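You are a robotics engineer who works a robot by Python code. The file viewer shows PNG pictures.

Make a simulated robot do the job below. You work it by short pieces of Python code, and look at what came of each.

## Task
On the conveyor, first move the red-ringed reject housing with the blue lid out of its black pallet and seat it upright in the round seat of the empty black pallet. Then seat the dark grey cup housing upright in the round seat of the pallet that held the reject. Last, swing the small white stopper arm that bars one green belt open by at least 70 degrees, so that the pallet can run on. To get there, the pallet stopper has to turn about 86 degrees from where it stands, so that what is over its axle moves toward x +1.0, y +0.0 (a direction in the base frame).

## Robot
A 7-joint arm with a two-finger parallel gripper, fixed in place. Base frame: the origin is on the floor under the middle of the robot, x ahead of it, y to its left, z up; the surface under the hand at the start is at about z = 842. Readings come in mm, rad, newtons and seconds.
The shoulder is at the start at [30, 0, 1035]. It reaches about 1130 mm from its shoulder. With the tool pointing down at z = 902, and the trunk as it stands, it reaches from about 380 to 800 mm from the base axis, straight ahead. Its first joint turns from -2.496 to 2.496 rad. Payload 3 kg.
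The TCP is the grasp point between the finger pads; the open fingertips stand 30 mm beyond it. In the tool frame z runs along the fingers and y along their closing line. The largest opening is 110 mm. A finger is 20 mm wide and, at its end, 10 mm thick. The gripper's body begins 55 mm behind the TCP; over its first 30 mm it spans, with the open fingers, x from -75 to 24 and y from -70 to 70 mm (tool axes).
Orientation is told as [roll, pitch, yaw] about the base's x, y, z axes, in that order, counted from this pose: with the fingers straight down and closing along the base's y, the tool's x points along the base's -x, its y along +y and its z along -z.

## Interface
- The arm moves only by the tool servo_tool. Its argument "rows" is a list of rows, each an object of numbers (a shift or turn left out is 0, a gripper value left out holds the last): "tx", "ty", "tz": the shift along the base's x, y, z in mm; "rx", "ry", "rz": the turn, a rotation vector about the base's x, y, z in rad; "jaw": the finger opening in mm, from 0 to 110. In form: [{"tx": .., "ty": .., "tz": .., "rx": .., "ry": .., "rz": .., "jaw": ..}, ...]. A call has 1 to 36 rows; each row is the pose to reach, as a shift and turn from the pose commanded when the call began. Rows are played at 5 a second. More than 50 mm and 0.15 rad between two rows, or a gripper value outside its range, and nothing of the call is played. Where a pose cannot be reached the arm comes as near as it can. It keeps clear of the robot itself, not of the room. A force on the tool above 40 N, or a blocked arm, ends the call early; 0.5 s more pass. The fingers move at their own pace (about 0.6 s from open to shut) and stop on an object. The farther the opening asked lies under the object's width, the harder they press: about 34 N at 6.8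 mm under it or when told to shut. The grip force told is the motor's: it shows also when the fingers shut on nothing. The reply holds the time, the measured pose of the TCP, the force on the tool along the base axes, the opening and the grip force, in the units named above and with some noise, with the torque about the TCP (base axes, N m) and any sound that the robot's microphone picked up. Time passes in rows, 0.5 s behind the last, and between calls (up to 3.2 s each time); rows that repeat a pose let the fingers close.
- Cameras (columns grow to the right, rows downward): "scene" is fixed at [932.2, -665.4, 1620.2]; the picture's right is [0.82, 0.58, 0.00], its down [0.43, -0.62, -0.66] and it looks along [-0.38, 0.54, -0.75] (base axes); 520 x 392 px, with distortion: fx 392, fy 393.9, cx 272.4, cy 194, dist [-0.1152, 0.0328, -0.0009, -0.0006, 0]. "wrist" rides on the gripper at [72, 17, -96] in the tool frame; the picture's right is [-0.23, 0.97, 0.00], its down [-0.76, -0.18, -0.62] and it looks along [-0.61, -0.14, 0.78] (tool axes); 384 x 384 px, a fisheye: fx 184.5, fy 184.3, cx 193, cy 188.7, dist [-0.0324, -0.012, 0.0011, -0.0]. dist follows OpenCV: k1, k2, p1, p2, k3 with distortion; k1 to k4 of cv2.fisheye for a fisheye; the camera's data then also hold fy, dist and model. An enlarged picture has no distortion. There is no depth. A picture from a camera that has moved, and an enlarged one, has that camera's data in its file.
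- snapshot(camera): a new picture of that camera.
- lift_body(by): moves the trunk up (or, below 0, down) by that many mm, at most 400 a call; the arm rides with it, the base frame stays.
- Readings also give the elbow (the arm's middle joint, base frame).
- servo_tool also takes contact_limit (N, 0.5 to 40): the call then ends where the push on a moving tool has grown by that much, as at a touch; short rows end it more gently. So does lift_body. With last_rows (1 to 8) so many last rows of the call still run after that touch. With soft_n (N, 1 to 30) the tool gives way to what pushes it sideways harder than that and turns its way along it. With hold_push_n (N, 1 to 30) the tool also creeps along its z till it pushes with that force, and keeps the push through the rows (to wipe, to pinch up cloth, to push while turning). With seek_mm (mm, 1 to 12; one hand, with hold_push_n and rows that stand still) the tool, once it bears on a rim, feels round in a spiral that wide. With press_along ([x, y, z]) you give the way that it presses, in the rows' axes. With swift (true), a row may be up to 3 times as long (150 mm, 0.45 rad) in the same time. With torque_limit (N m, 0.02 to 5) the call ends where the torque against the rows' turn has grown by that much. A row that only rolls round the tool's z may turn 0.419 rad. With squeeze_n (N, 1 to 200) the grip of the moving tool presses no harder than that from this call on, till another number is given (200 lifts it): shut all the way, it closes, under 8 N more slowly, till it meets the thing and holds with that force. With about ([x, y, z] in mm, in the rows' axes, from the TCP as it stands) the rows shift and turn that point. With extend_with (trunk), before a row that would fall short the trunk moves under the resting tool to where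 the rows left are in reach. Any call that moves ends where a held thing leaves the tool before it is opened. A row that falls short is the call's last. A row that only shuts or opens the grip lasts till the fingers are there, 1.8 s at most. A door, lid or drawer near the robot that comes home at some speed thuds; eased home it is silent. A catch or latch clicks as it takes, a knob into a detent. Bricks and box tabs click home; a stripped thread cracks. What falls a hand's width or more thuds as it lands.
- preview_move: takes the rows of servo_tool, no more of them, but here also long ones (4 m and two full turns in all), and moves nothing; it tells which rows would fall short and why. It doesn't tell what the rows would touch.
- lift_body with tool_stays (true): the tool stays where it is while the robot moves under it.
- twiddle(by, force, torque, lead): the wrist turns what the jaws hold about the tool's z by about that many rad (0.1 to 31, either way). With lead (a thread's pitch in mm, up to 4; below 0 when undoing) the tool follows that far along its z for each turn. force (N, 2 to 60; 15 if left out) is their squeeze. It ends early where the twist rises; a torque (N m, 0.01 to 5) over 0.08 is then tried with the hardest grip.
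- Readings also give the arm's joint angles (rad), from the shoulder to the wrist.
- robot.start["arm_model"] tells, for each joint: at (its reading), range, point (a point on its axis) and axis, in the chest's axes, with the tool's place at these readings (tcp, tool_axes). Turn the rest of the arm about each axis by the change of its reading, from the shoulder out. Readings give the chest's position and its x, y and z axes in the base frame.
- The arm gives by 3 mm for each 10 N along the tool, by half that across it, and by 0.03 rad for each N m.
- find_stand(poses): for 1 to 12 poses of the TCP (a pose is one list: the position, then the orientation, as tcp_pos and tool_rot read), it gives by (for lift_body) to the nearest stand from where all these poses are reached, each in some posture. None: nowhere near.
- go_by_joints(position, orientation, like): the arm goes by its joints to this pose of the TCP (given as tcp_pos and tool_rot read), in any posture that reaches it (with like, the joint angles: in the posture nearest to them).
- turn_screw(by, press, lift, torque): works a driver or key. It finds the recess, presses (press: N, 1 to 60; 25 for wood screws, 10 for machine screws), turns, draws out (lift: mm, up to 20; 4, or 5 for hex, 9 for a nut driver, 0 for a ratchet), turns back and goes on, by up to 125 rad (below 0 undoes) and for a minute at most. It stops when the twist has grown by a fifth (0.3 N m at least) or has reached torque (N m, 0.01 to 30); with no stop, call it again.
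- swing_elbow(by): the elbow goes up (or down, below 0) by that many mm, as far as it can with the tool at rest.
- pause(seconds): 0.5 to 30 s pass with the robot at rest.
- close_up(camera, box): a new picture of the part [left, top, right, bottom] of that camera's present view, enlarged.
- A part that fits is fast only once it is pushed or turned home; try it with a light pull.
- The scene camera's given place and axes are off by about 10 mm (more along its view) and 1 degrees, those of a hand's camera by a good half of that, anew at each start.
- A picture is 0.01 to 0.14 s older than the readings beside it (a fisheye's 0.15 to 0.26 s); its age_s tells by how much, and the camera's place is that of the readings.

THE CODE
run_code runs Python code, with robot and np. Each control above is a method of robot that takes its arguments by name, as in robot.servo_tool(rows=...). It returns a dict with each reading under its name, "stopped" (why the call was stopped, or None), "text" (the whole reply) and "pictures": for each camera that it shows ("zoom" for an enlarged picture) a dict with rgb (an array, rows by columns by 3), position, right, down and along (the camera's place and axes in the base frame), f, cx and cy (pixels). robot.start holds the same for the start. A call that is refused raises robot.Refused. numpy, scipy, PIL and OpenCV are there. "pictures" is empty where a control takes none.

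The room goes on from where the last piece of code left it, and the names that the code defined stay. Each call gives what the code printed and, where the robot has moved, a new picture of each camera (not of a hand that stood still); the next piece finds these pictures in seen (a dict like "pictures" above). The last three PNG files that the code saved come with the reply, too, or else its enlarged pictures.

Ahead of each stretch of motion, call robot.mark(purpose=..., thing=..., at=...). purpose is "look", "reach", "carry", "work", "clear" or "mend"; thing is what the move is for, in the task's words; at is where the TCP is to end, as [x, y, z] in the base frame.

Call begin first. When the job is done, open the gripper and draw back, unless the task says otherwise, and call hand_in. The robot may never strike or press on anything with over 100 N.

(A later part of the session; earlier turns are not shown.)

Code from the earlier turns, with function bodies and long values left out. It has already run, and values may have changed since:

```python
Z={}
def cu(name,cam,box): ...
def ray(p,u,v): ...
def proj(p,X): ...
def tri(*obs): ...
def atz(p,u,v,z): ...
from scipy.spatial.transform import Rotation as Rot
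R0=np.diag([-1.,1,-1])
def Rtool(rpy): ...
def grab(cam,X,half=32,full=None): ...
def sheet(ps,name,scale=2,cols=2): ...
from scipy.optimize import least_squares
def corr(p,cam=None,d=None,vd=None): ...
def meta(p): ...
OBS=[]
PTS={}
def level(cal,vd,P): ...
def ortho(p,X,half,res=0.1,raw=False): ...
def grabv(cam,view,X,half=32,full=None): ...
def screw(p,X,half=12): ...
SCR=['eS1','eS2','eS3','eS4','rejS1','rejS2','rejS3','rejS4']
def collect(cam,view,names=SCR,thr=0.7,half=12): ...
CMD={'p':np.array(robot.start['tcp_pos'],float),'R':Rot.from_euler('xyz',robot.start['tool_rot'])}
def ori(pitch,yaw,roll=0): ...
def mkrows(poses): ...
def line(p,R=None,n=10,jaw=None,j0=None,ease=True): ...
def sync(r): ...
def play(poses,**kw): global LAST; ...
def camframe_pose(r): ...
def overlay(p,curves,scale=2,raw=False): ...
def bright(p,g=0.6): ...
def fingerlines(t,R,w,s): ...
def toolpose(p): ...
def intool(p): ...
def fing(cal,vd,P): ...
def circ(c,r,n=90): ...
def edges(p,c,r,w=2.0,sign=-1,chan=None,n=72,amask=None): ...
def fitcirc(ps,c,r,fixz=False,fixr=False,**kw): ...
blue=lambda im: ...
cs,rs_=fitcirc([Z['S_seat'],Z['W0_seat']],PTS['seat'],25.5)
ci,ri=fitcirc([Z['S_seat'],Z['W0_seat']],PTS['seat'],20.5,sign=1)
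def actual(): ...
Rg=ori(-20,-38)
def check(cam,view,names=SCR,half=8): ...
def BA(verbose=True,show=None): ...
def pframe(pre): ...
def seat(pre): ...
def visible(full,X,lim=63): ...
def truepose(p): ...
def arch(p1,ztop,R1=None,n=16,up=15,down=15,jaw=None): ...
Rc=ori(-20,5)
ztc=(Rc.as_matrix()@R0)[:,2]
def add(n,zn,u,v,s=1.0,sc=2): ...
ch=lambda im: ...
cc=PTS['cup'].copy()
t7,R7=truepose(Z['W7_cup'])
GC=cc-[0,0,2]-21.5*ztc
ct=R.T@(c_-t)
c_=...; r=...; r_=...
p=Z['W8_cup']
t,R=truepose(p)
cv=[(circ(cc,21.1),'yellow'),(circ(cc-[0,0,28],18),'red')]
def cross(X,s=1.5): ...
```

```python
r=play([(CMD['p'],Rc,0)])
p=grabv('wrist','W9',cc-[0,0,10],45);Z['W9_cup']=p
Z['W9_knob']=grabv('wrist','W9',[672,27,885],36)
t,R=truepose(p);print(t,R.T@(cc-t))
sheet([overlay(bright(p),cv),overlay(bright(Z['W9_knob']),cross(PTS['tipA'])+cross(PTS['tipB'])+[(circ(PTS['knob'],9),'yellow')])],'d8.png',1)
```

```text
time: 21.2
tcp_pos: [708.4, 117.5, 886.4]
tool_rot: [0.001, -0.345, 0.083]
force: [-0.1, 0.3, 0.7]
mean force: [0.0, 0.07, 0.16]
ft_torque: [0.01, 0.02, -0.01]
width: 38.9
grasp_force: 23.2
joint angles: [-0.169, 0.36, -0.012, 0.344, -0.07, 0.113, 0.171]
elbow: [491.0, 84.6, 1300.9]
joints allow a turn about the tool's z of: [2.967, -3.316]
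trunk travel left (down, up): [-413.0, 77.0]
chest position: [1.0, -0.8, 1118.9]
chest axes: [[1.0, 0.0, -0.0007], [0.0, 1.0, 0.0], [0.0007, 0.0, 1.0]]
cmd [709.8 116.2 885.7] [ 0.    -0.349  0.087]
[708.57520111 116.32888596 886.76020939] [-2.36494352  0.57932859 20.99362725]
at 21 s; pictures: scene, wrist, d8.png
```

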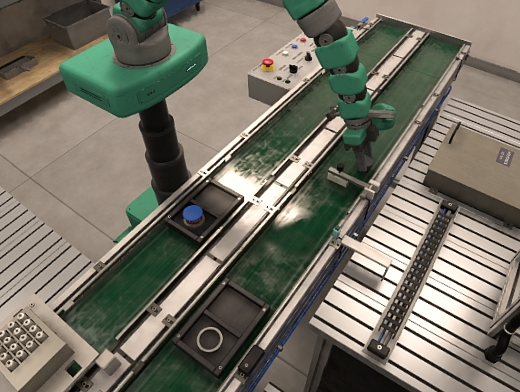

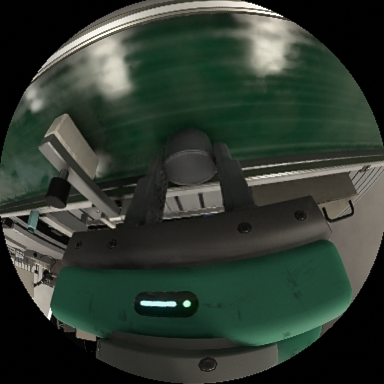

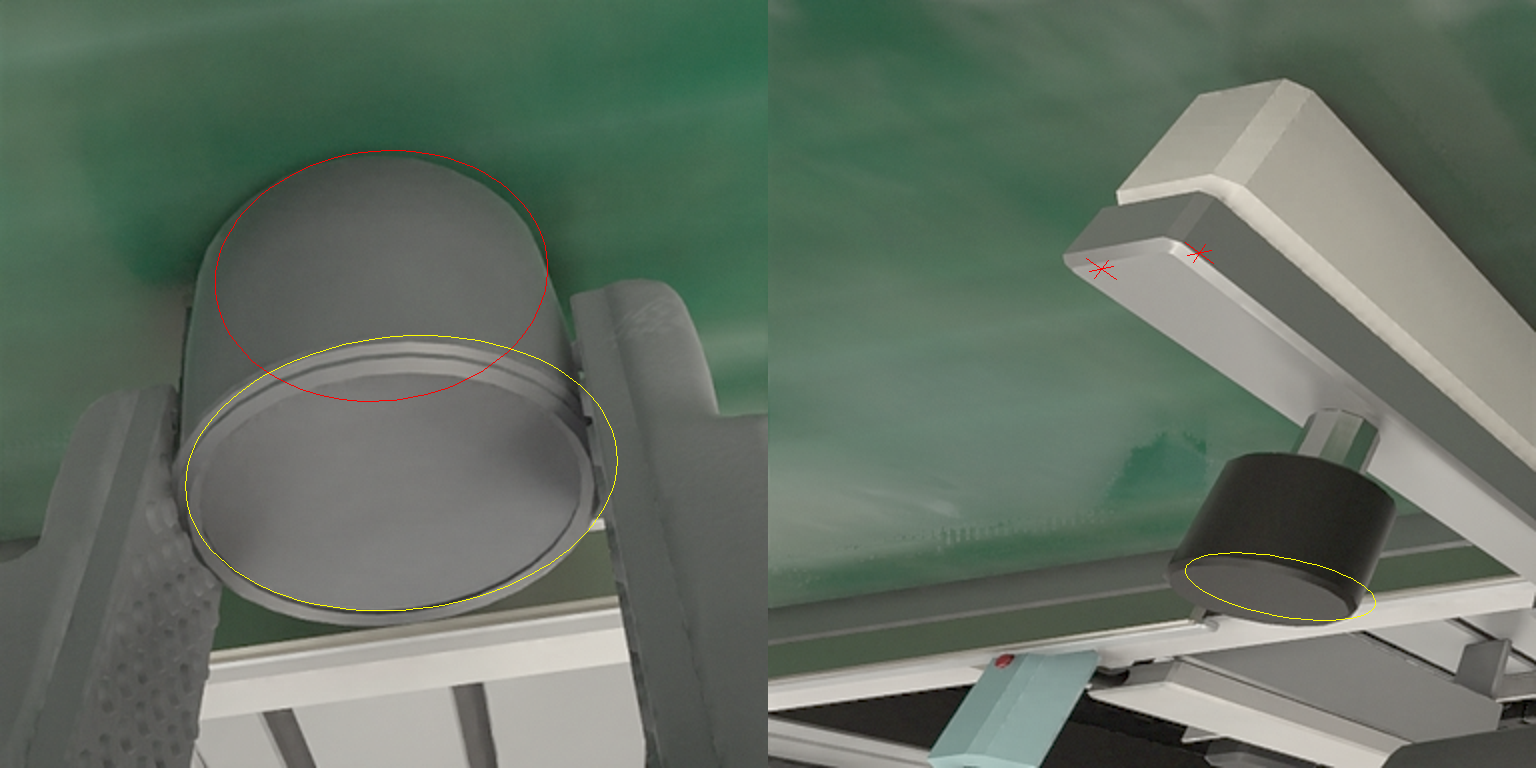

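```python
p=Z['W9_cup'];q=corr(p)
top=[(400,342),(380,626),(300,358),(500,356),(280,613),(490,607)];botp=[(385,154),(280,187),(204,255),(480,185),(535,240)]
def f(x):
    e=[np.linalg.norm(atz(q,u/2-.25,v/2-.25,x[2])[:2]-x[:2])-21.3 for u,v in top]+[np.linalg.norm(atz(q,u/2-.25,v/2-.25,x[2]-28)[:2]-x[:2])-18 for u,v in botp]
    return np.r_[e,(x[2]-cc[2])*0.3]
s=least_squares(f,cc);print(s.x,np.round(s.fun,1))
t,R=truepose(p);CUP_T=R.T@(s.x-t);CUP_UP=R.T@[0,0,1];print(CUP_T,CUP_UP)
SEAT_E,SEAT_R=seat('eS'),seat('rejS')
PC=SEAT_R+[0,0,20]-(Rg.as_matrix()@R0)@CUP_T;print(PC)
PCc=PC-[-0.4,1.5,0.5]
path=arch(PCc+[0,0,19],1000,Rg,n=25,up=62,down=12)
print([np.round(p).tolist() for p,_,_ in path])
pv=robot.preview_move(rows=mkrows(path+[(PCc,Rg,None)]))['text'];print(pv)
if pv.startswith('every row is in reach'):
    robot.mark(purpose='carry',thing='dark grey cup housing',at=[float(x) for x in PC])
    r=play(path)
    ims=collect('wrist','W10',SCR[4:],thr=0.6,half=8)
    Z['W10']=grabv('wrist','W10',SEAT_R+[0,0,22],55)
    BA(show=SCR[4:])
    SEAT_E,SEAT_R=seat('eS'),seat('rejS')
    t,R=truepose(Z['W10']);top_=t+R@CUP_T;up=R@CUP_UP;bot=top_-up*28
    print('tcp',t,'top',top_,'up',up,'bottom',bot,'seat',SEAT_R)
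    cv=[(circ(top_,21.3),'yellow'),(circ(SEAT_R,rs_),'lime'),(circ(SEAT_R,ri),'lime'),(circ(bot,18),'red')]
    sheet([overlay(bright(Z['W10']),cv),overlay(bright(grabv('scene','S',SEAT_R,26)),cv)],'e1.png',1)
```

```text
[715.98308265 116.74706601 870.61761152] [ 0.3  0.1  0.5  0.1  0.   0.5  0.3 -0.7  0.4 -0.3  0.1  0.8]
[-1.51657765 -0.26601603 17.69927335] [-0.33840176  0.00324221 -0.94099614]
[ 675.63403674 -489.60469066  894.63128544]
max step 38.77569166509842
[[710.0, 116.0, 897.0], [710.0, 116.0, 912.0], [710.0, 116.0, 932.0], [710.0, 114.0, 954.0], [709.0, 94.0, 970.0], [707.0, 66.0, 980.0], [705.0, 35.0, 986.0], [703.0, 2.0, 991.0], [701.0, -34.0, 995.0], [699.0, -71.0, 998.0], [697.0, -109.0, 1000.0], [695.0, -147.0, 1000.0], [693.0, -186.0, 1000.0], [691.0, -224.0, 999.0], [689.0, -262.0, 997.0], [687.0, -299.0, 994.0], [685.0, -335.0, 990.0], [683.0, -368.0, 985.0], [681.0, -399.0, 979.0], [680.0, -428.0, 972.0], [678.0, -452.0, 963.0], [677.0, -473.0, 952.0], [676.0, -487.0, 939.0], [676.0, -491.0, 924.0], [676.0, -491.0, 913.0]]
every row is in reach
time: 26.8
tcp_pos: [676.9, -490.1, 915.3]
tool_rot: [0.001, -0.344, -0.665]
force: [-0.1, -1.3, -1.1]
ft_torque: [0.01, -0.01, -0.03]
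width: 38.9
grasp_force: 22.8
joint angles: [0.309, 0.485, 0.237, 0.087, -0.012, 0.326, -0.119]
elbow: [451.9, -287.5, 1230.6]
joints allow a turn about the tool's z of: [3.142, -3.142]
trunk travel left (down, up): [-413.0, 77.0]
chest position: [1.6, -0.7, 1117.8]
chest axes: [[1.0, 0.0, -0.0008], [0.0, 1.0, 0.0001], [0.0008, -0.0001, 1.0]]
cmd [ 676.  -491.1  913.1] [ 0.    -0.349 -0.663]
W10 rejS1 228.5 227.6 0.92 True [ 608.1 -416.8  982.2]
W10 rejS3 191.3 218.4 0.3 False [ 608.1 -416.8  982.2]
W10 rejS4 112.4 317.5 0.65 True [ 608.1 -416.8  982.2]
cost 22.8 n 78
scene [ 6.9  7.7 14. ] [0.0013 0.0129 0.0065]
wrist [ 2.2  2.2 -2.1] [-0.0025 -0.0023  0.0039]
W0 [-0.14  0.25 -0.03] [-0.0009 -0.0003  0.0002]
W1 [ 0.23 -0.29  0.28] [-0.0002  0.0001 -0.    ]
W10 [-0.08 -0.6  -0.13] [ 0.0003  0.0001 -0.0003]
W2 [ 0.96 -0.48  0.75] [ 0.0006  0.0009 -0.0003]
W3 [-0.6  -0.23 -0.25] [ 0.0005 -0.0003 -0.0005]
W4 [-0.42  0.49  0.71] [-0.0003 -0.0008  0.001 ]
W5 [ 0.18  1.37 -1.45] [-0.0003  0.0001  0.0002]
W7 [-0.12 -0.46 -0.08] [ 0.0004 -0.0001 -0.0001]
rejS1 [ 629.1 -525.6  862.6] [0.4 0.6 0.6] [('S', 0.2), ('W0', 0.1), ('W1', 0.3), ('W2', 0.3), ('W3', 0.2), ('W4', 0.1), ('W10', 0.0)]
rejS2 [ 629.6 -385.3  862.8] [0.4 0.4 0.6] [('S', 0.2), ('W0', 0.0), ('W1', 0.1)]
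rejS3 [ 733.5 -525.9  862.9] [0.6 0.6 0.6] [('S', 0.1), ('W0', 0.3), ('W1', 0.4), ('W2', 0.3), ('W3', 0.2), ('W4', 0.1)]
rejS4 [ 733.8 -385.5  862.8] [0.5 0.5 0.6] [('S', 0.1), ('W1', 0.3), ('W4', 0.5), ('W10', 0.2)]
tcp [ 676.41332576 -491.8635346   915.58554675] top [ 682.06414187 -496.67267521  899.44319583] up [0.00318267 0.00383269 0.99998759] bottom [ 681.97502714 -496.77999049  871.44354329] seat [ 681.4666658  -494.51505762  858.59939744]
at 27 s; pictures: scene, wrist
```

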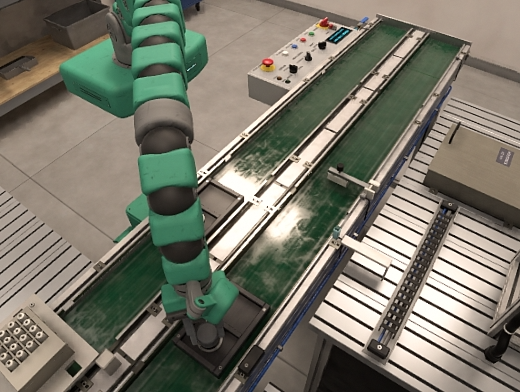

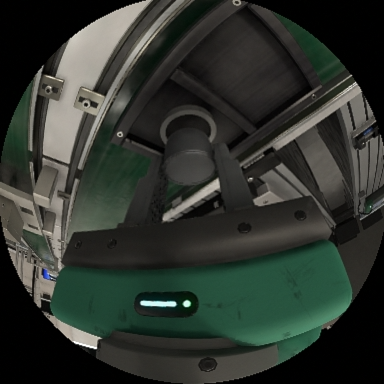

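View /workdir/runs/start0/e1.png

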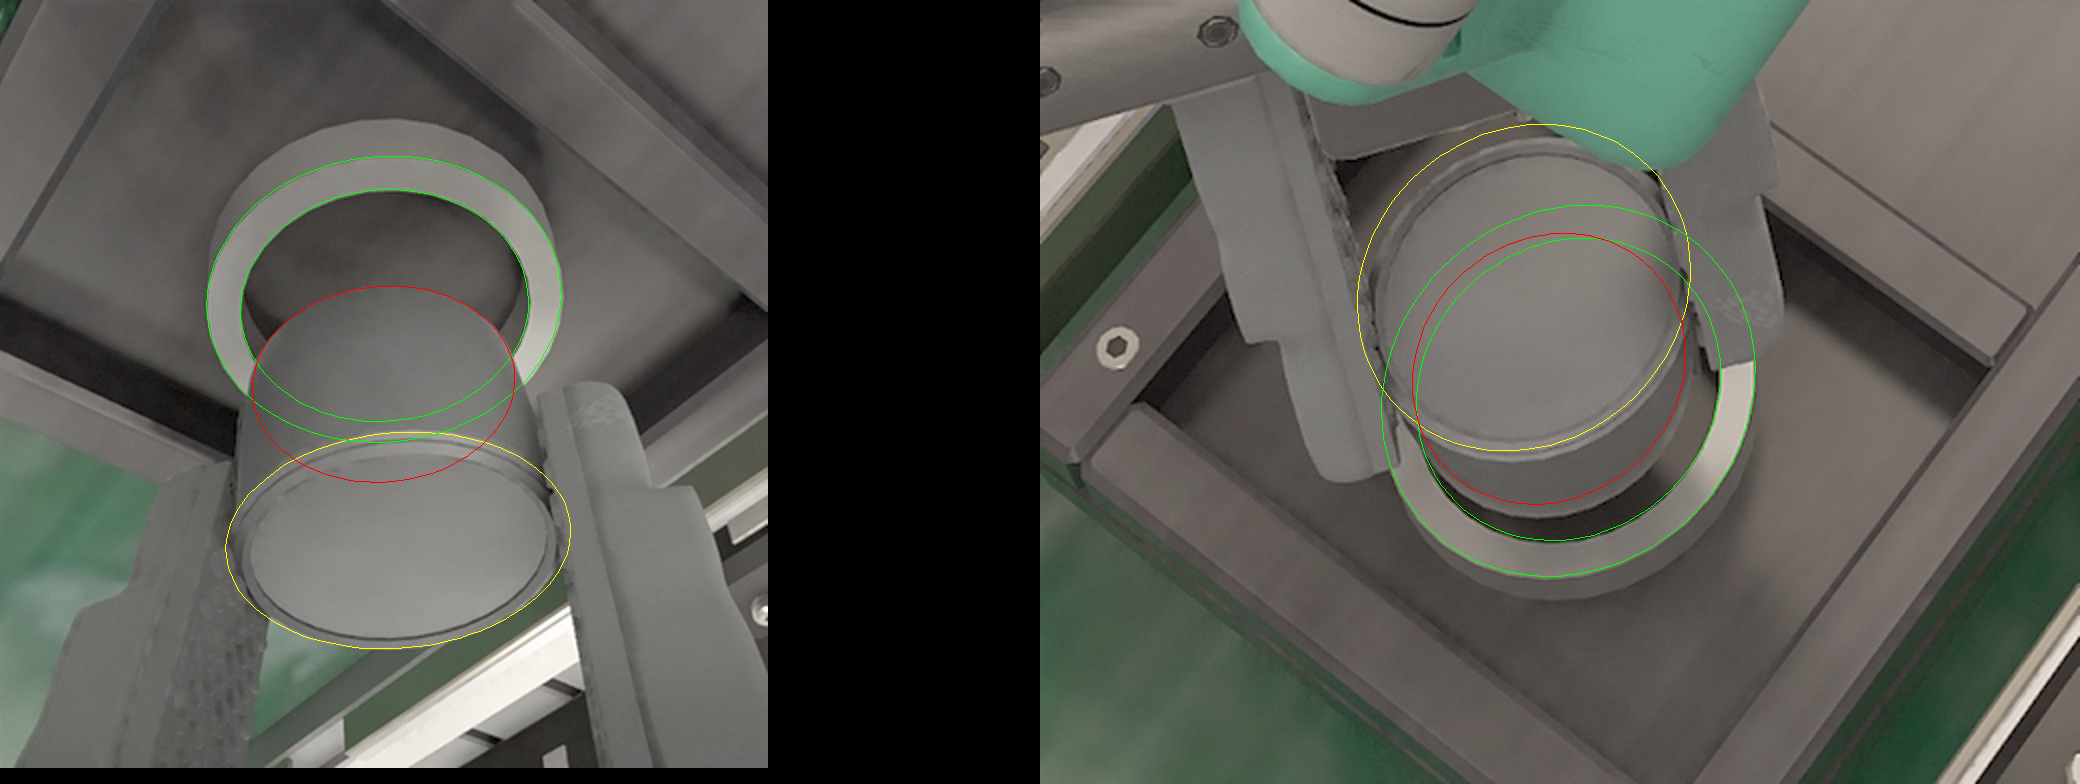

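```python
Z['S10']=grabv('scene','S',SEAT_R,26)
qs,qw=corr(Z['S10']),corr(Z['W10'])
us=proj(qs,top_)[0]+np.array([4,12])/2;uw=proj(qw,top_)[0]
T2,e=tri((qs,*us),(qw,*uw));print(T2,e)
us=proj(qs,bot)[0]+np.array([4,13])/2;uw=proj(qw,bot)[0]
B2,e=tri((qs,*us),(qw,*uw));print(B2,e,SEAT_R)
cv=[(circ(T2,21.2),'yellow'),(circ(SEAT_R,rs_),'lime'),(circ(SEAT_R,ri),'lime'),(circ(B2,18),'red')]
sheet([overlay(bright(Z['W10']),cv)],'e2.png',1);sheet([overlay(bright(Z['S10']),cv)],'e3.png',1)
```

```text
[ 683.  -497.5  898.5] [0.2, 0.2]
[ 683.  -497.6  870.1] [0.2, 0.2] [ 681.4666658  -494.51505762  858.59939744]
at 27 s; pictures: e2.png, e3.png
```

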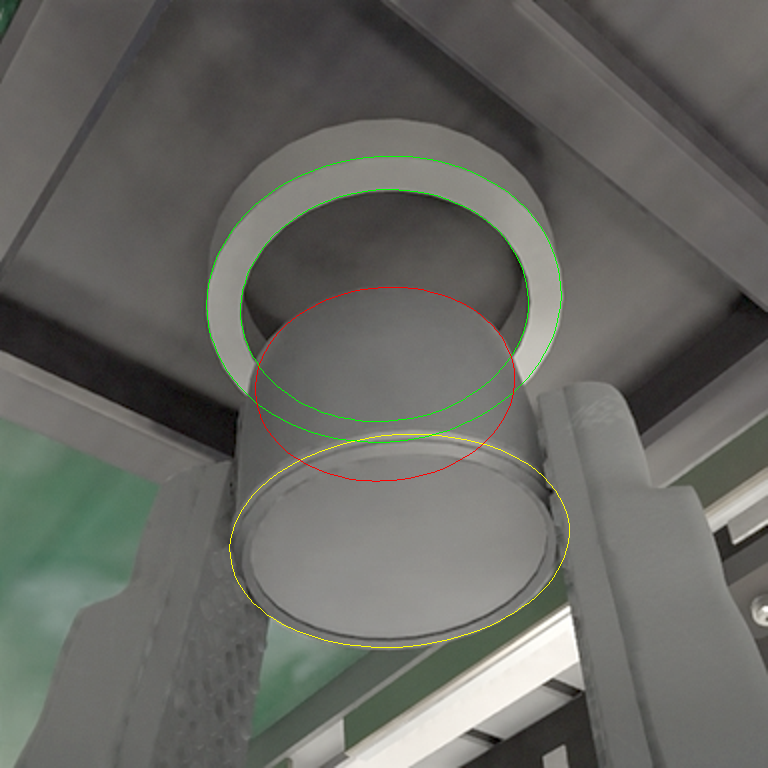

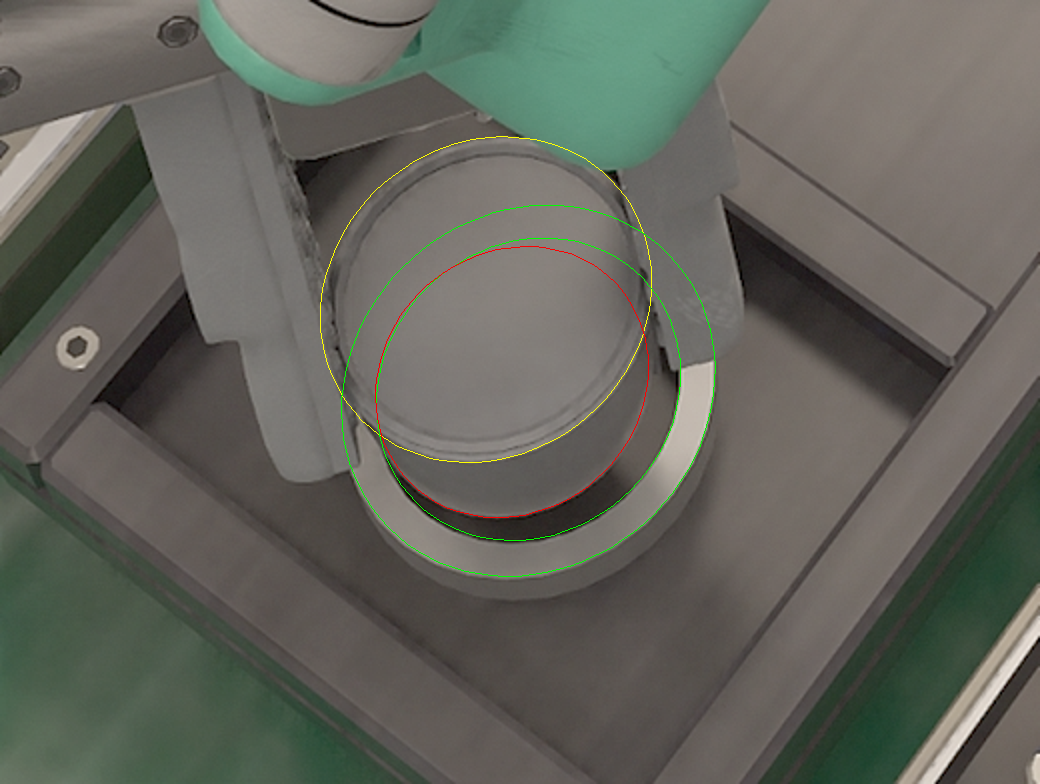

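```python
t,R=truepose(Z['W10']);CUP_T=R.T@(T2-t);CUP_B=R.T@(B2-t)
p0=CMD['p'].copy();d=SEAT_R-B2
r=play([(p0+[d[0]*.6,d[1]*.6,-3.5],Rg,None),(p0+[d[0],d[1],-7],Rg,None)])
def cupnow(view):
    global SEAT_R
    collect('wrist',view,SCR[4:],thr=0.6,half=8)
    Z[view]=grabv('wrist',view,SEAT_R+[0,0,18],55);Z['S'+view]=grabv('scene','S',SEAT_R,26)
    BA(False);SEAT_R=seat('rejS')
    t,R=truepose(Z[view]);T=t+R@CUP_T;B=t+R@CUP_B
    print('tcp',t,'top',T,'bottom-seat',B-SEAT_R)
    cv=[(circ(T,21.2),'yellow'),(circ(SEAT_R,rs_),'lime'),(circ(SEAT_R,ri),'lime'),(circ(B,18),'red')]
    sheet([overlay(bright(Z[view]),cv)],view+'w.png',1);sheet([overlay(bright(Z['S'+view]),cv)],view+'s.png',1)
    return T,B
T3,B3=cupnow('W11')
```

```text
time: 27.5
tcp_pos: [675.6, -488.5, 908.5]
tool_rot: [-0.001, -0.347, -0.665]
force: [-0.2, -0.9, -1.0]
ft_torque: [0.04, 0.01, 0.01]
width: 38.9
grasp_force: 22.8
joint angles: [0.305, 0.485, 0.239, 0.094, -0.012, 0.318, -0.119]
elbow: [453.2, -286.4, 1226.6]
joints allow a turn about the tool's z of: [3.142, -3.142]
trunk travel left (down, up): [-413.0, 77.0]
chest position: [1.5, -0.6, 1117.8]
chest axes: [[1.0, 0.0, -0.0007], [0.0, 1.0, 0.0], [0.0007, 0.0, 1.0]]
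cmd [ 674.5 -488.   906.1] [ 0.    -0.349 -0.663]
W11 rejS1 233.0 206.4 0.92 True [ 607.3 -412.6  973.8]
W11 rejS2 67.4 51.7 0.94 True [ 607.3 -412.6  973.8]
W11 rejS3 176.5 208.8 0.39 False [ 607.3 -412.6  973.8]
W11 rejS4 126.5 240.7 0.6 True [ 607.3 -412.6  973.8]
tcp [ 675.90535605 -489.39609191  909.53940153] top [ 682.5227602  -495.06856446  892.47766231] bottom-seat [ 1.15825145 -1.01569056  5.67337002]
at 28 s; pictures: scene, wrist, W11w.png, W11s.png
```

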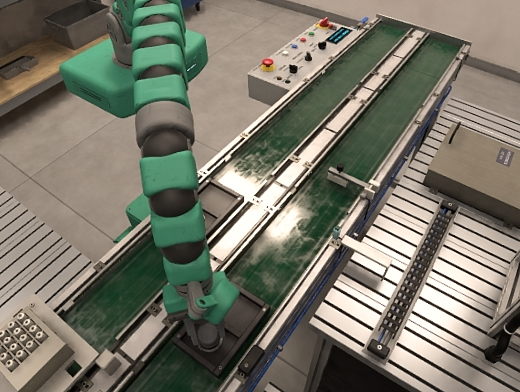

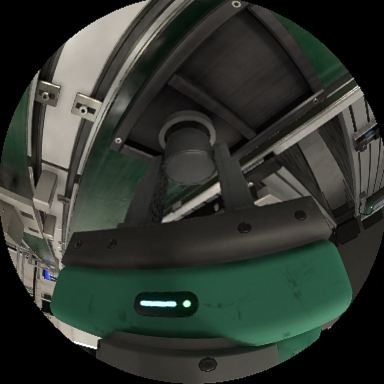

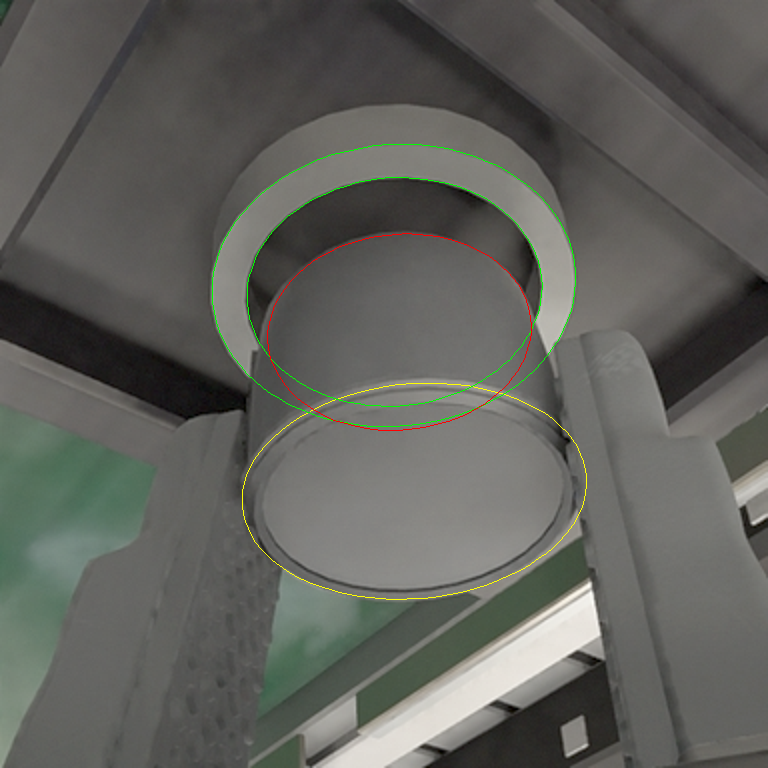

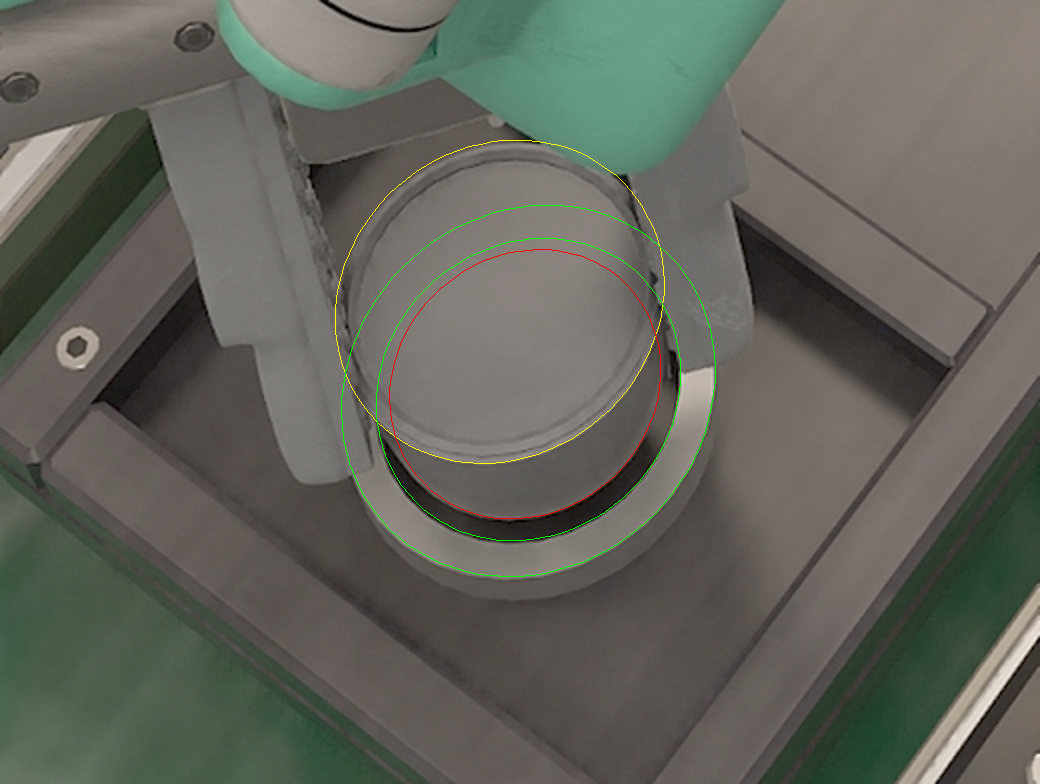

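```python
p0=CMD['p'].copy();pxy=p0+[-1.1,1.2,0]
path=[(pxy+[0,0,-d],Rg,None) for d in (3,6,9,11.5,13,14,15,16,17,18)]
r=play(path,contact_limit=4)
T4,B4=cupnow('W12')
```

```text
time: 29.1
tcp_pos: [674.7, -486.1, 899.1]
tool_rot: [-0.003, -0.347, -0.665]
force: [-0.4, -2.2, -0.3]
ft_torque: [-0.07, 0.01, -0.02]
width: 39.0
grasp_force: 22.1
joint angles: [0.304, 0.489, 0.239, 0.098, -0.01, 0.311, -0.117]
elbow: [456.4, -284.6, 1219.5]
joints allow a turn about the tool's z of: [3.142, -3.142]
trunk travel left (down, up): [-412.0, 78.0]
chest position: [1.5, -0.8, 1117.8]
chest axes: [[1.0, 0.0, -0.0007], [0.0, 1.0, 0.0002], [0.0007, -0.0002, 1.0]]
stopped in row 6: the force on the tool changed by as much as was asked; the commanded pose now lies on the row's line, as far along as the tool got
STOPPED stopped in row 6: the force on the tool changed by as much as was asked; the commanded pose now lies on the row's line, as far along as the tool got
cmd [ 674.7 -486.1  899.1] [-0.003 -0.347 -0.665]
W12 rejS1 222.6 218.3 0.88 True [ 606.1 -411.1  964.4]
W12 rejS2 69.4 65.4 0.94 True [ 606.1 -411.1  964.4]
W12 rejS3 192.9 198.4 0.89 True [ 606.1 -411.1  964.4]
W12 rejS4 127.5 243.3 0.55 False [ 606.1 -411.1  964.4]
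tcp [ 675.04932685 -486.78375326  897.50925969] top [ 681.64530341 -492.45259579  880.4380194 ] bottom-seat [ 0.37767821  1.49479022 -6.61079178]
at 29 s; pictures: scene, wrist, W12w.png, W12s.png
```

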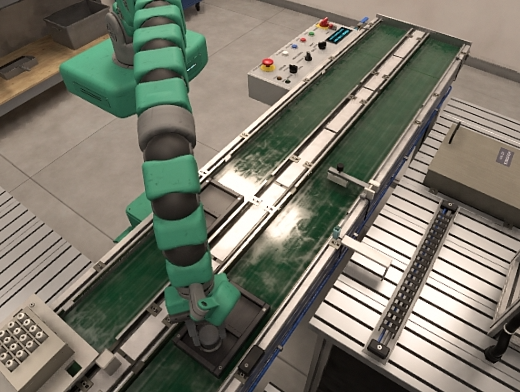

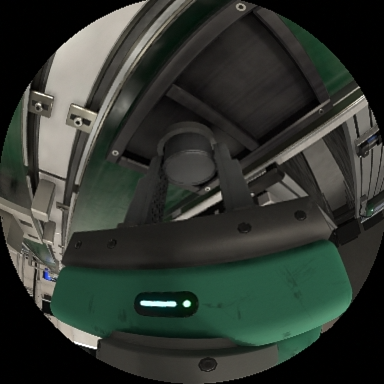

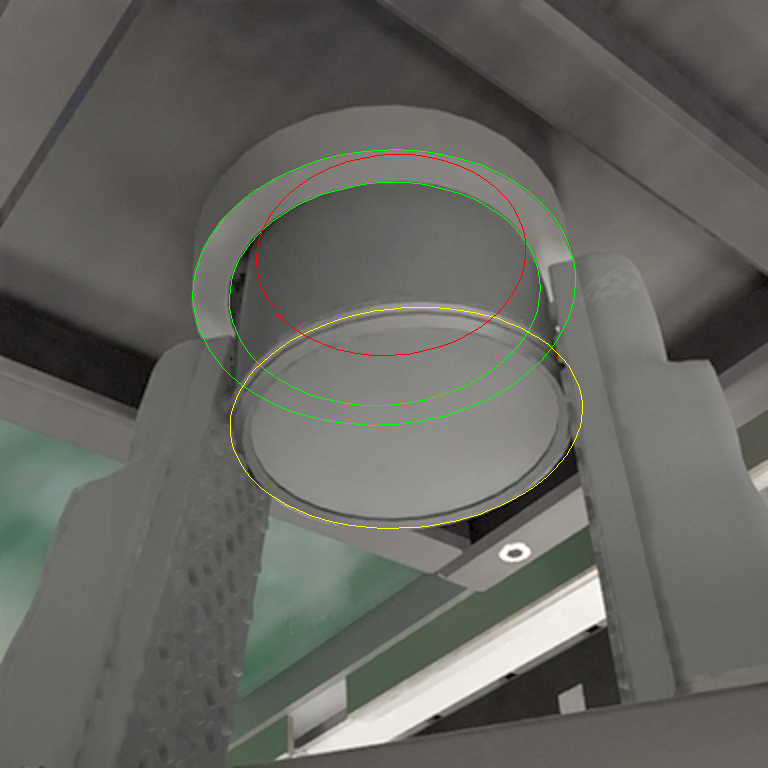

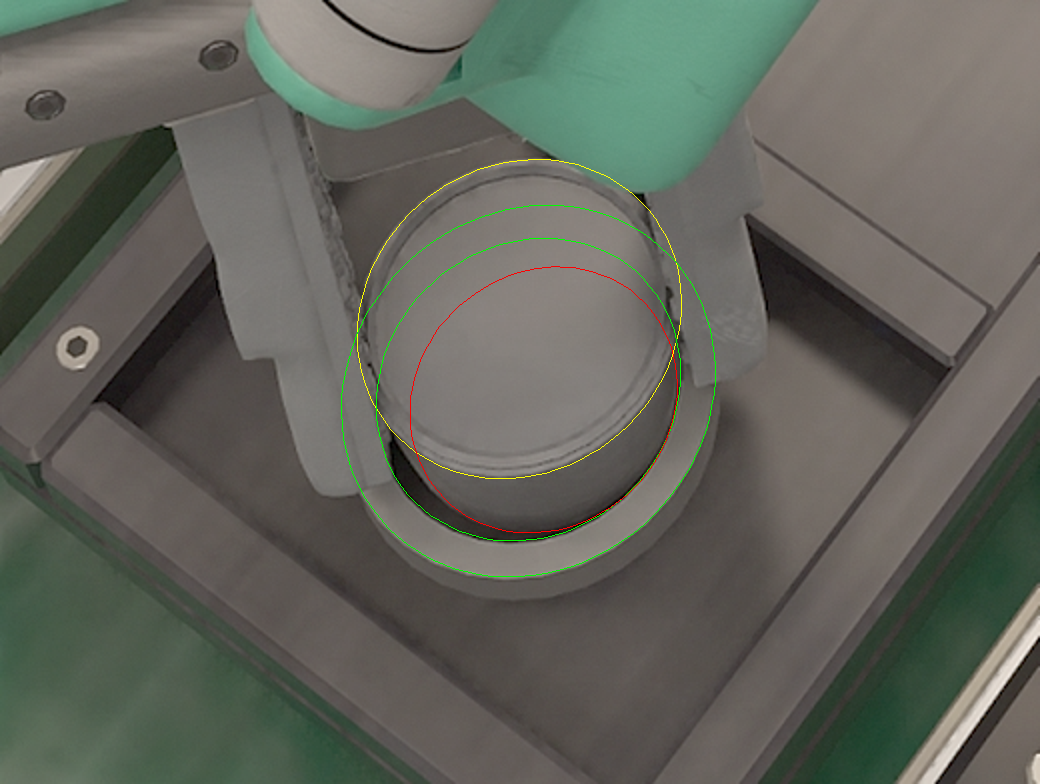

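```python
CMD['p']=np.array([pxy[0],pxy[1],896.5]);CMD['R']=Rg
p0=CMD['p'].copy()
path=[(p0+[0,-y,-d],Rg,None) for y,d in ((0.7,0.8),(1.2,1.6),(1.2,2.4),(1.2,3.2))]
r=play(path,contact_limit=8)
T5,B5=cupnow('W13')
```

```text
time: 30.6
tcp_pos: [673.6, -487.2, 897.1]
tool_rot: [0.006, -0.348, -0.663]
force: [0.0, -0.1, 1.7]
ft_torque: [0.02, -0.01, 0.01]
width: 39.0
grasp_force: 22.6
joint angles: [0.309, 0.489, 0.237, 0.099, 0.0, 0.307, -0.127]
elbow: [449.8, -290.4, 1223.6]
joints allow a turn about the tool's z of: [3.142, -3.142]
trunk travel left (down, up): [-412.0, 78.0]
chest position: [1.4, -0.6, 1117.8]
chest axes: [[1.0, 0.0, -0.0006], [0.0, 1.0, 0.0], [0.0006, 0.0, 1.0]]
stopped in row 4: the force on the tool changed by as much as was asked; the commanded pose now lies on the row's line, as far along as the tool got
STOPPED stopped in row 4: the force on the tool changed by as much as was asked; the commanded pose now lies on the row's line, as far along as the tool got
cmd [ 673.6 -487.2  897.1] [ 0.006 -0.348 -0.663]
W13 rejS1 222.2 219.5 0.89 True [ 604.7 -413.2  963.3]
W13 rejS2 72.2 63.4 0.94 True [ 604.7 -413.2  963.3]
W13 rejS3 187.5 198.6 0.89 True [ 604.7 -413.2  963.3]
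W13 rejS4 138.0 324.3 0.6 True [ 604.7 -413.2  963.3]
tcp [ 674.031597   -488.13743725  896.98092366] top [ 680.75126356 -493.71906821  879.92919634] bottom-seat [-0.29576181  0.37454642 -7.18542854]
at 31 s; pictures: scene, wrist, W13w.png, W13s.png
```

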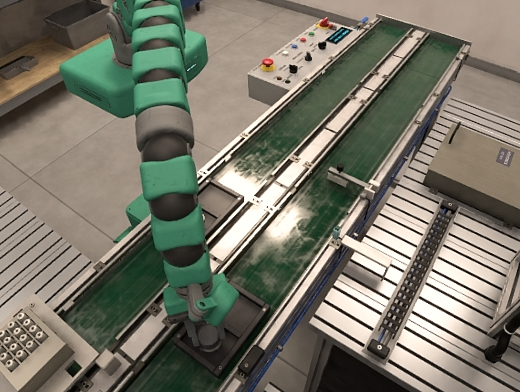

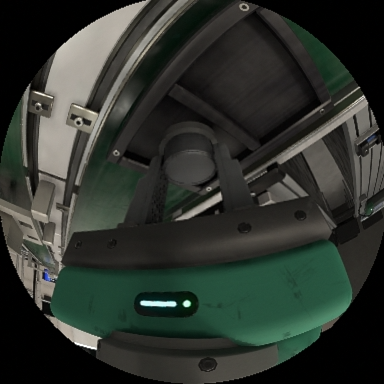

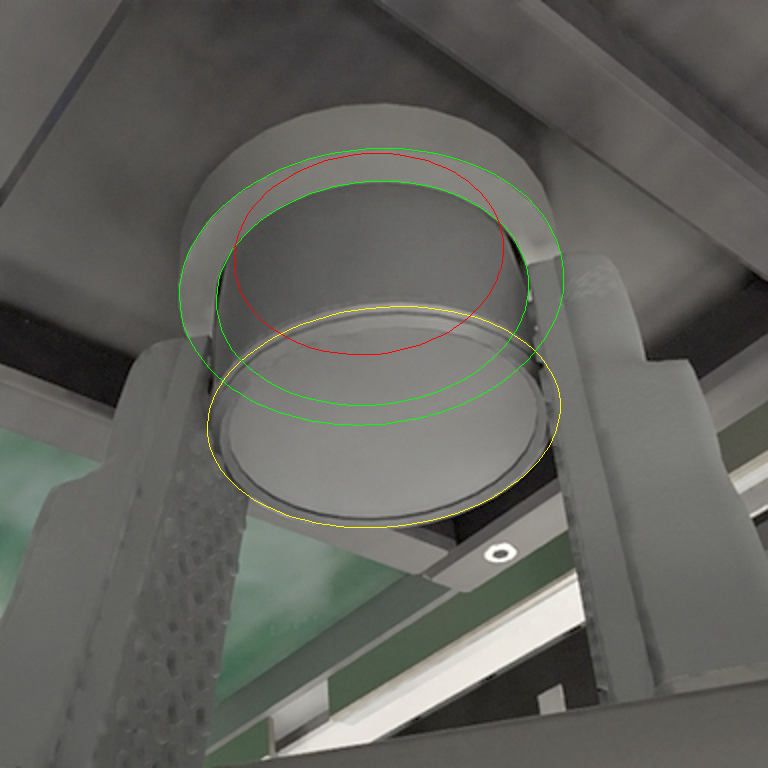

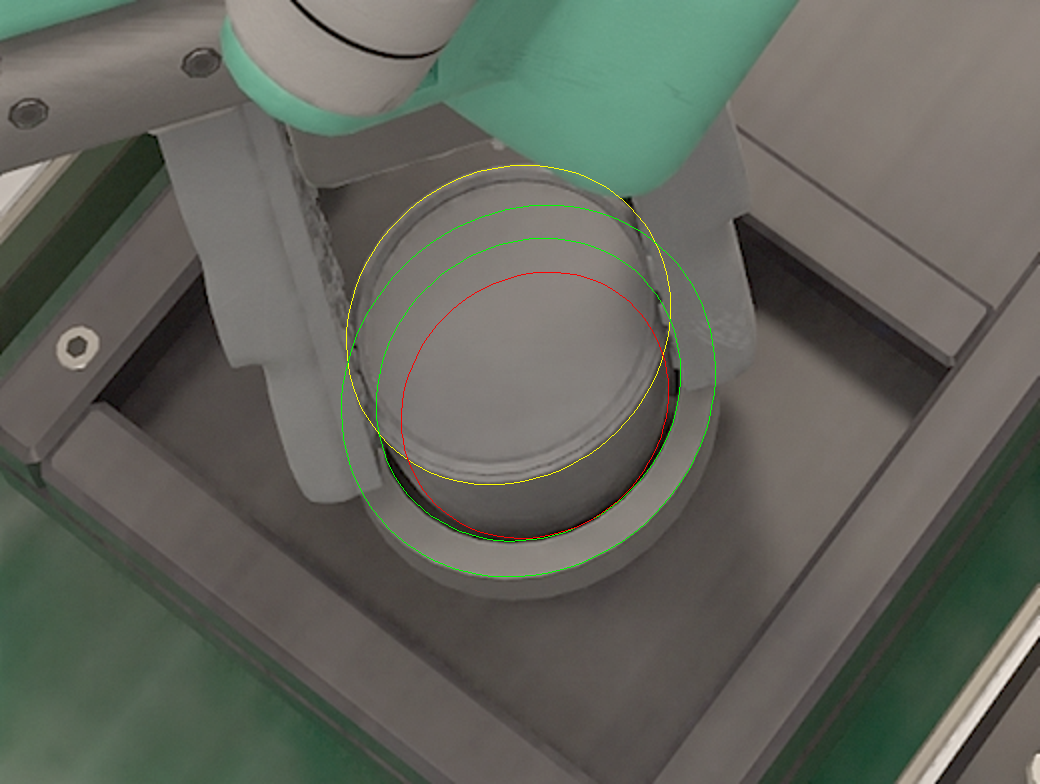

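```python
qs,qh=corr(Z['s_stop2']),corr(Z['W7_hinge'])
for a,b in (((738,485),(358,411)),((772,440),(461,396)),((688,487),(268,422)),((850,560),(385,535))):
    print(tri((qs,a[0]/2,a[1]/2),(qh,b[0]/2,b[1]/2)))
print({k:np.round(PTS[k],1) for k in ('knob','tipA','tipB','sens')})
def ycirc(c,r):
    a=np.linspace(0,2*np.pi,60);return np.array(c,float)+r*np.stack([np.cos(a),0*a,np.sin(a)],1)
AX=np.array([773.5,27,872.7])
cv=[(ycirc(AX+[0,s*7.5,0],7),'red') for s in (-1,1)]+[(circ(PTS['knob'],9),'yellow'),(circ(PTS['knob']-[0,0,16],9),'yellow')]
sheet([overlay(Z['s_stop2'],cv)],'f1.png',1);sheet([overlay(bright(Z['W7_hinge']),cv)],'f2.png',1)
```

```text
(array([766.4,  20.3, 877.9]), [0.1, 0.1])
(array([766.8,  32.6, 877.5]), [0.1, 0.1])
(array([761.2,  12.6, 881.4]), [0.3, 0.3])
(array([788.1,  12.6, 881.3]), [0.2, 0.2])
{'knob': array([681.8,  27.1, 904.1]), 'tipA': array([653.5,  20.9, 876.8]), 'tipB': array([653.5,  33. , 877.1]), 'sens': array([765.2,   2.8, 869.5])}
at 31 s; pictures: f1.png, f2.png
```

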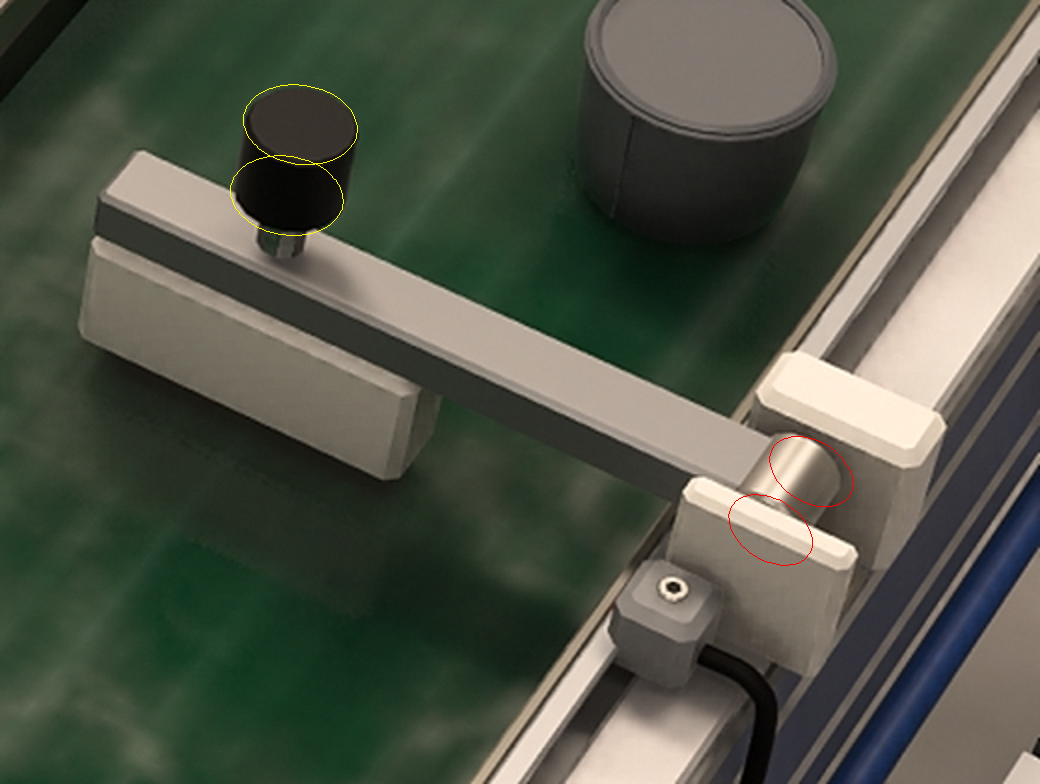

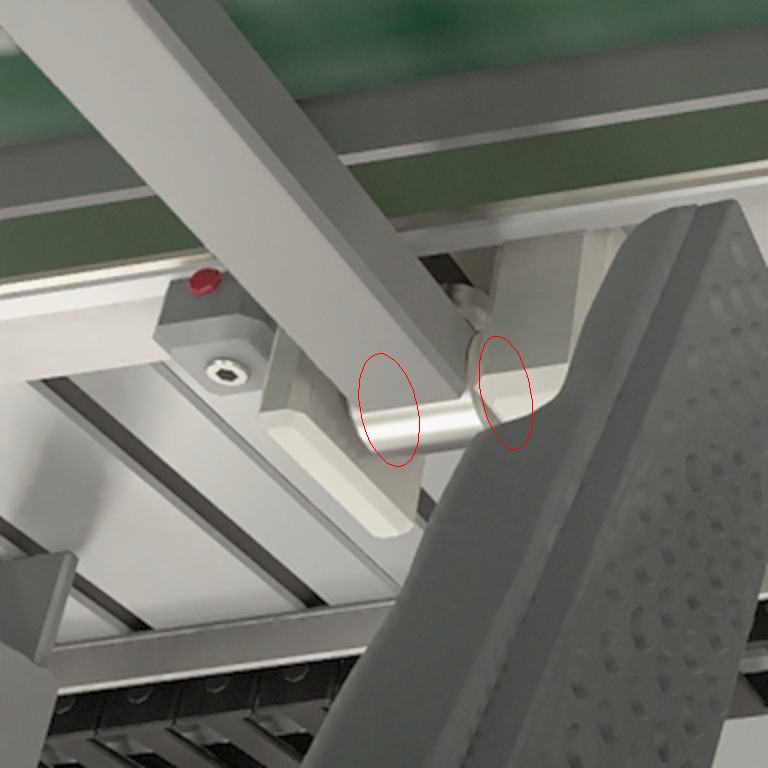

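```python
AX=np.array([771.5,27.0,873.0]);KN=np.array([681.8,27.0,896.8])
P0,P1=-42,-6
def swing(a,k=KN,off=np.array([0,0,18.]),amax=87):
    R=ori(P0+(P1-P0)*a/amax,0);K=AX+Rot.from_rotvec([0,np.radians(a),0]).apply(k-AX)
    return K-(R.as_matrix()@R0)@off,R,None
GK,Rk,_=swing(0);print(GK,swing(87)[0])
CMD['p']=np.array([pxy[0],pxy[1]-1.2,895.6]);CMD['R']=Rg
p0=CMD['p'].copy()
pre=GK+[-8,0,42]
pv=robot.preview_move(rows=mkrows([(p0+[0,0,30],Rg,None),((p0+pre)/2+[0,0,80],ori(-31,-19),None),(pre,Rk,None)]+[swing(a) for a in (0,20,40,60,75,87,92)]))['text'];print(pv)
if pv.startswith('every row is in reach'):
    robot.mark(purpose='clear',thing='dark grey cup housing',at=[float(x) for x in p0+[0,0,30]])
    r=play([(p0,Rg,56),(p0+[0,0,11],Rg,56),(p0+[0,0,30],Rg,56)])
    if not r['stopped']:
        path=arch(pre,995,Rk,n=18,up=2,down=5,jaw=46)
        path=[(p,R,56 if i<3 else 46) for i,(p,R,j) in enumerate(path)]
        print([np.round(p).tolist() for p,_,_ in path])
        robot.mark(purpose='reach',thing='white stopper arm',at=[float(x) for x in GK])
        r=play(path)
        check('scene','S',SCR[4:])
        Z['W14']=grabv('wrist','W14',[700,27,885],60)
        cv=[(ycirc(AX+[0,s*7.5,0],7),'red') for s in (-1,1)]+[(circ(PTS['knob'],9),'yellow')]+cross(PTS['tipA'])+cross(PTS['tipB'])+cross(PTS['sens'])
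        Z['S_cupdone']=grabv('scene','S',SEAT_R,26)
        sheet([overlay(bright(Z['W14']),cv)],'g1.png',1)
        sheet([overlay(Z['S_cupdone'],[(circ(SEAT_R+[0,0,20.5],21.2),'yellow')])],'g2.png',1)
```

```text
[669.75564909  27.         910.17660686] [788.69133531  27.         981.72405914]
every row is in reach
time: 31.8
tcp_pos: [672.0, -487.5, 926.1]
tool_rot: [0.006, -0.348, -0.663]
force: [-0.1, -0.2, -0.2]
ft_torque: [0.02, 0.01, -0.01]
width: 55.9
grasp_force: 0.0
joint angles: [0.304, 0.469, 0.244, 0.103, -0.031, 0.318, -0.12]
elbow: [447.4, -286.5, 1244.0]
joints allow a turn about the tool's z of: [3.142, -3.142]
trunk travel left (down, up): [-412.0, 78.0]
chest position: [1.5, -0.8, 1117.8]
chest axes: [[1.0, 0.0, -0.0007], [0.0, 1.0, 0.0002], [0.0007, -0.0002, 1.0]]
cmd [ 673.4 -488.   925.6] [ 0.    -0.349 -0.663]
max step 41.27158632981304
[[673.0, -485.0, 938.0], [673.0, -472.0, 951.0], [673.0, -451.0, 963.0], [672.0, -423.0, 972.0], [671.0, -390.0, 979.0], [670.0, -354.0, 985.0], [670.0, -316.0, 990.0], [669.0, -275.0, 993.0], [668.0, -234.0, 995.0], [667.0, -193.0, 996.0], [666.0, -152.0, 995.0], [665.0, -114.0, 993.0], [664.0, -77.0, 991.0], [663.0, -44.0, 987.0], [663.0, -15.0, 981.0], [662.0, 8.0, 974.0], [662.0, 24.0, 964.0], [662.0, 27.0, 952.0]]
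time: 36.0
tcp_pos: [662.2, 29.6, 951.8]
tool_rot: [0.002, -0.732, -0.004]
force: [0.1, 0.5, 0.3]
ft_torque: [-0.02, 0.02, 0.05]
width: 46.0
grasp_force: 0.0
joint angles: [0.0, 0.258, -0.145, 0.52, -0.04, -0.152, 0.325]
elbow: [420.4, 61.2, 1352.3]
joints allow a turn about the tool's z of: [4.363, -4.363]
trunk travel left (down, up): [-412.0, 78.0]
chest position: [1.5, -0.5, 1117.8]
chest axes: [[1.0, 0.0, -0.0007], [0.0, 1.0, -0.0001], [0.0007, 0.0001, 1.0]]
cmd [661.8  27.  952.2] [ 0.    -0.733 -0.   ]
S rejS1 0.95 [-0.1 -0. ]
S rejS2 0.95 [ 0.  -0.1]
S rejS3 0.95 [-0.1  0.1]
S rejS4 0.96 [0.  0.1]
at 36 s; pictures: scene, wrist, g1.png, g2.png
```

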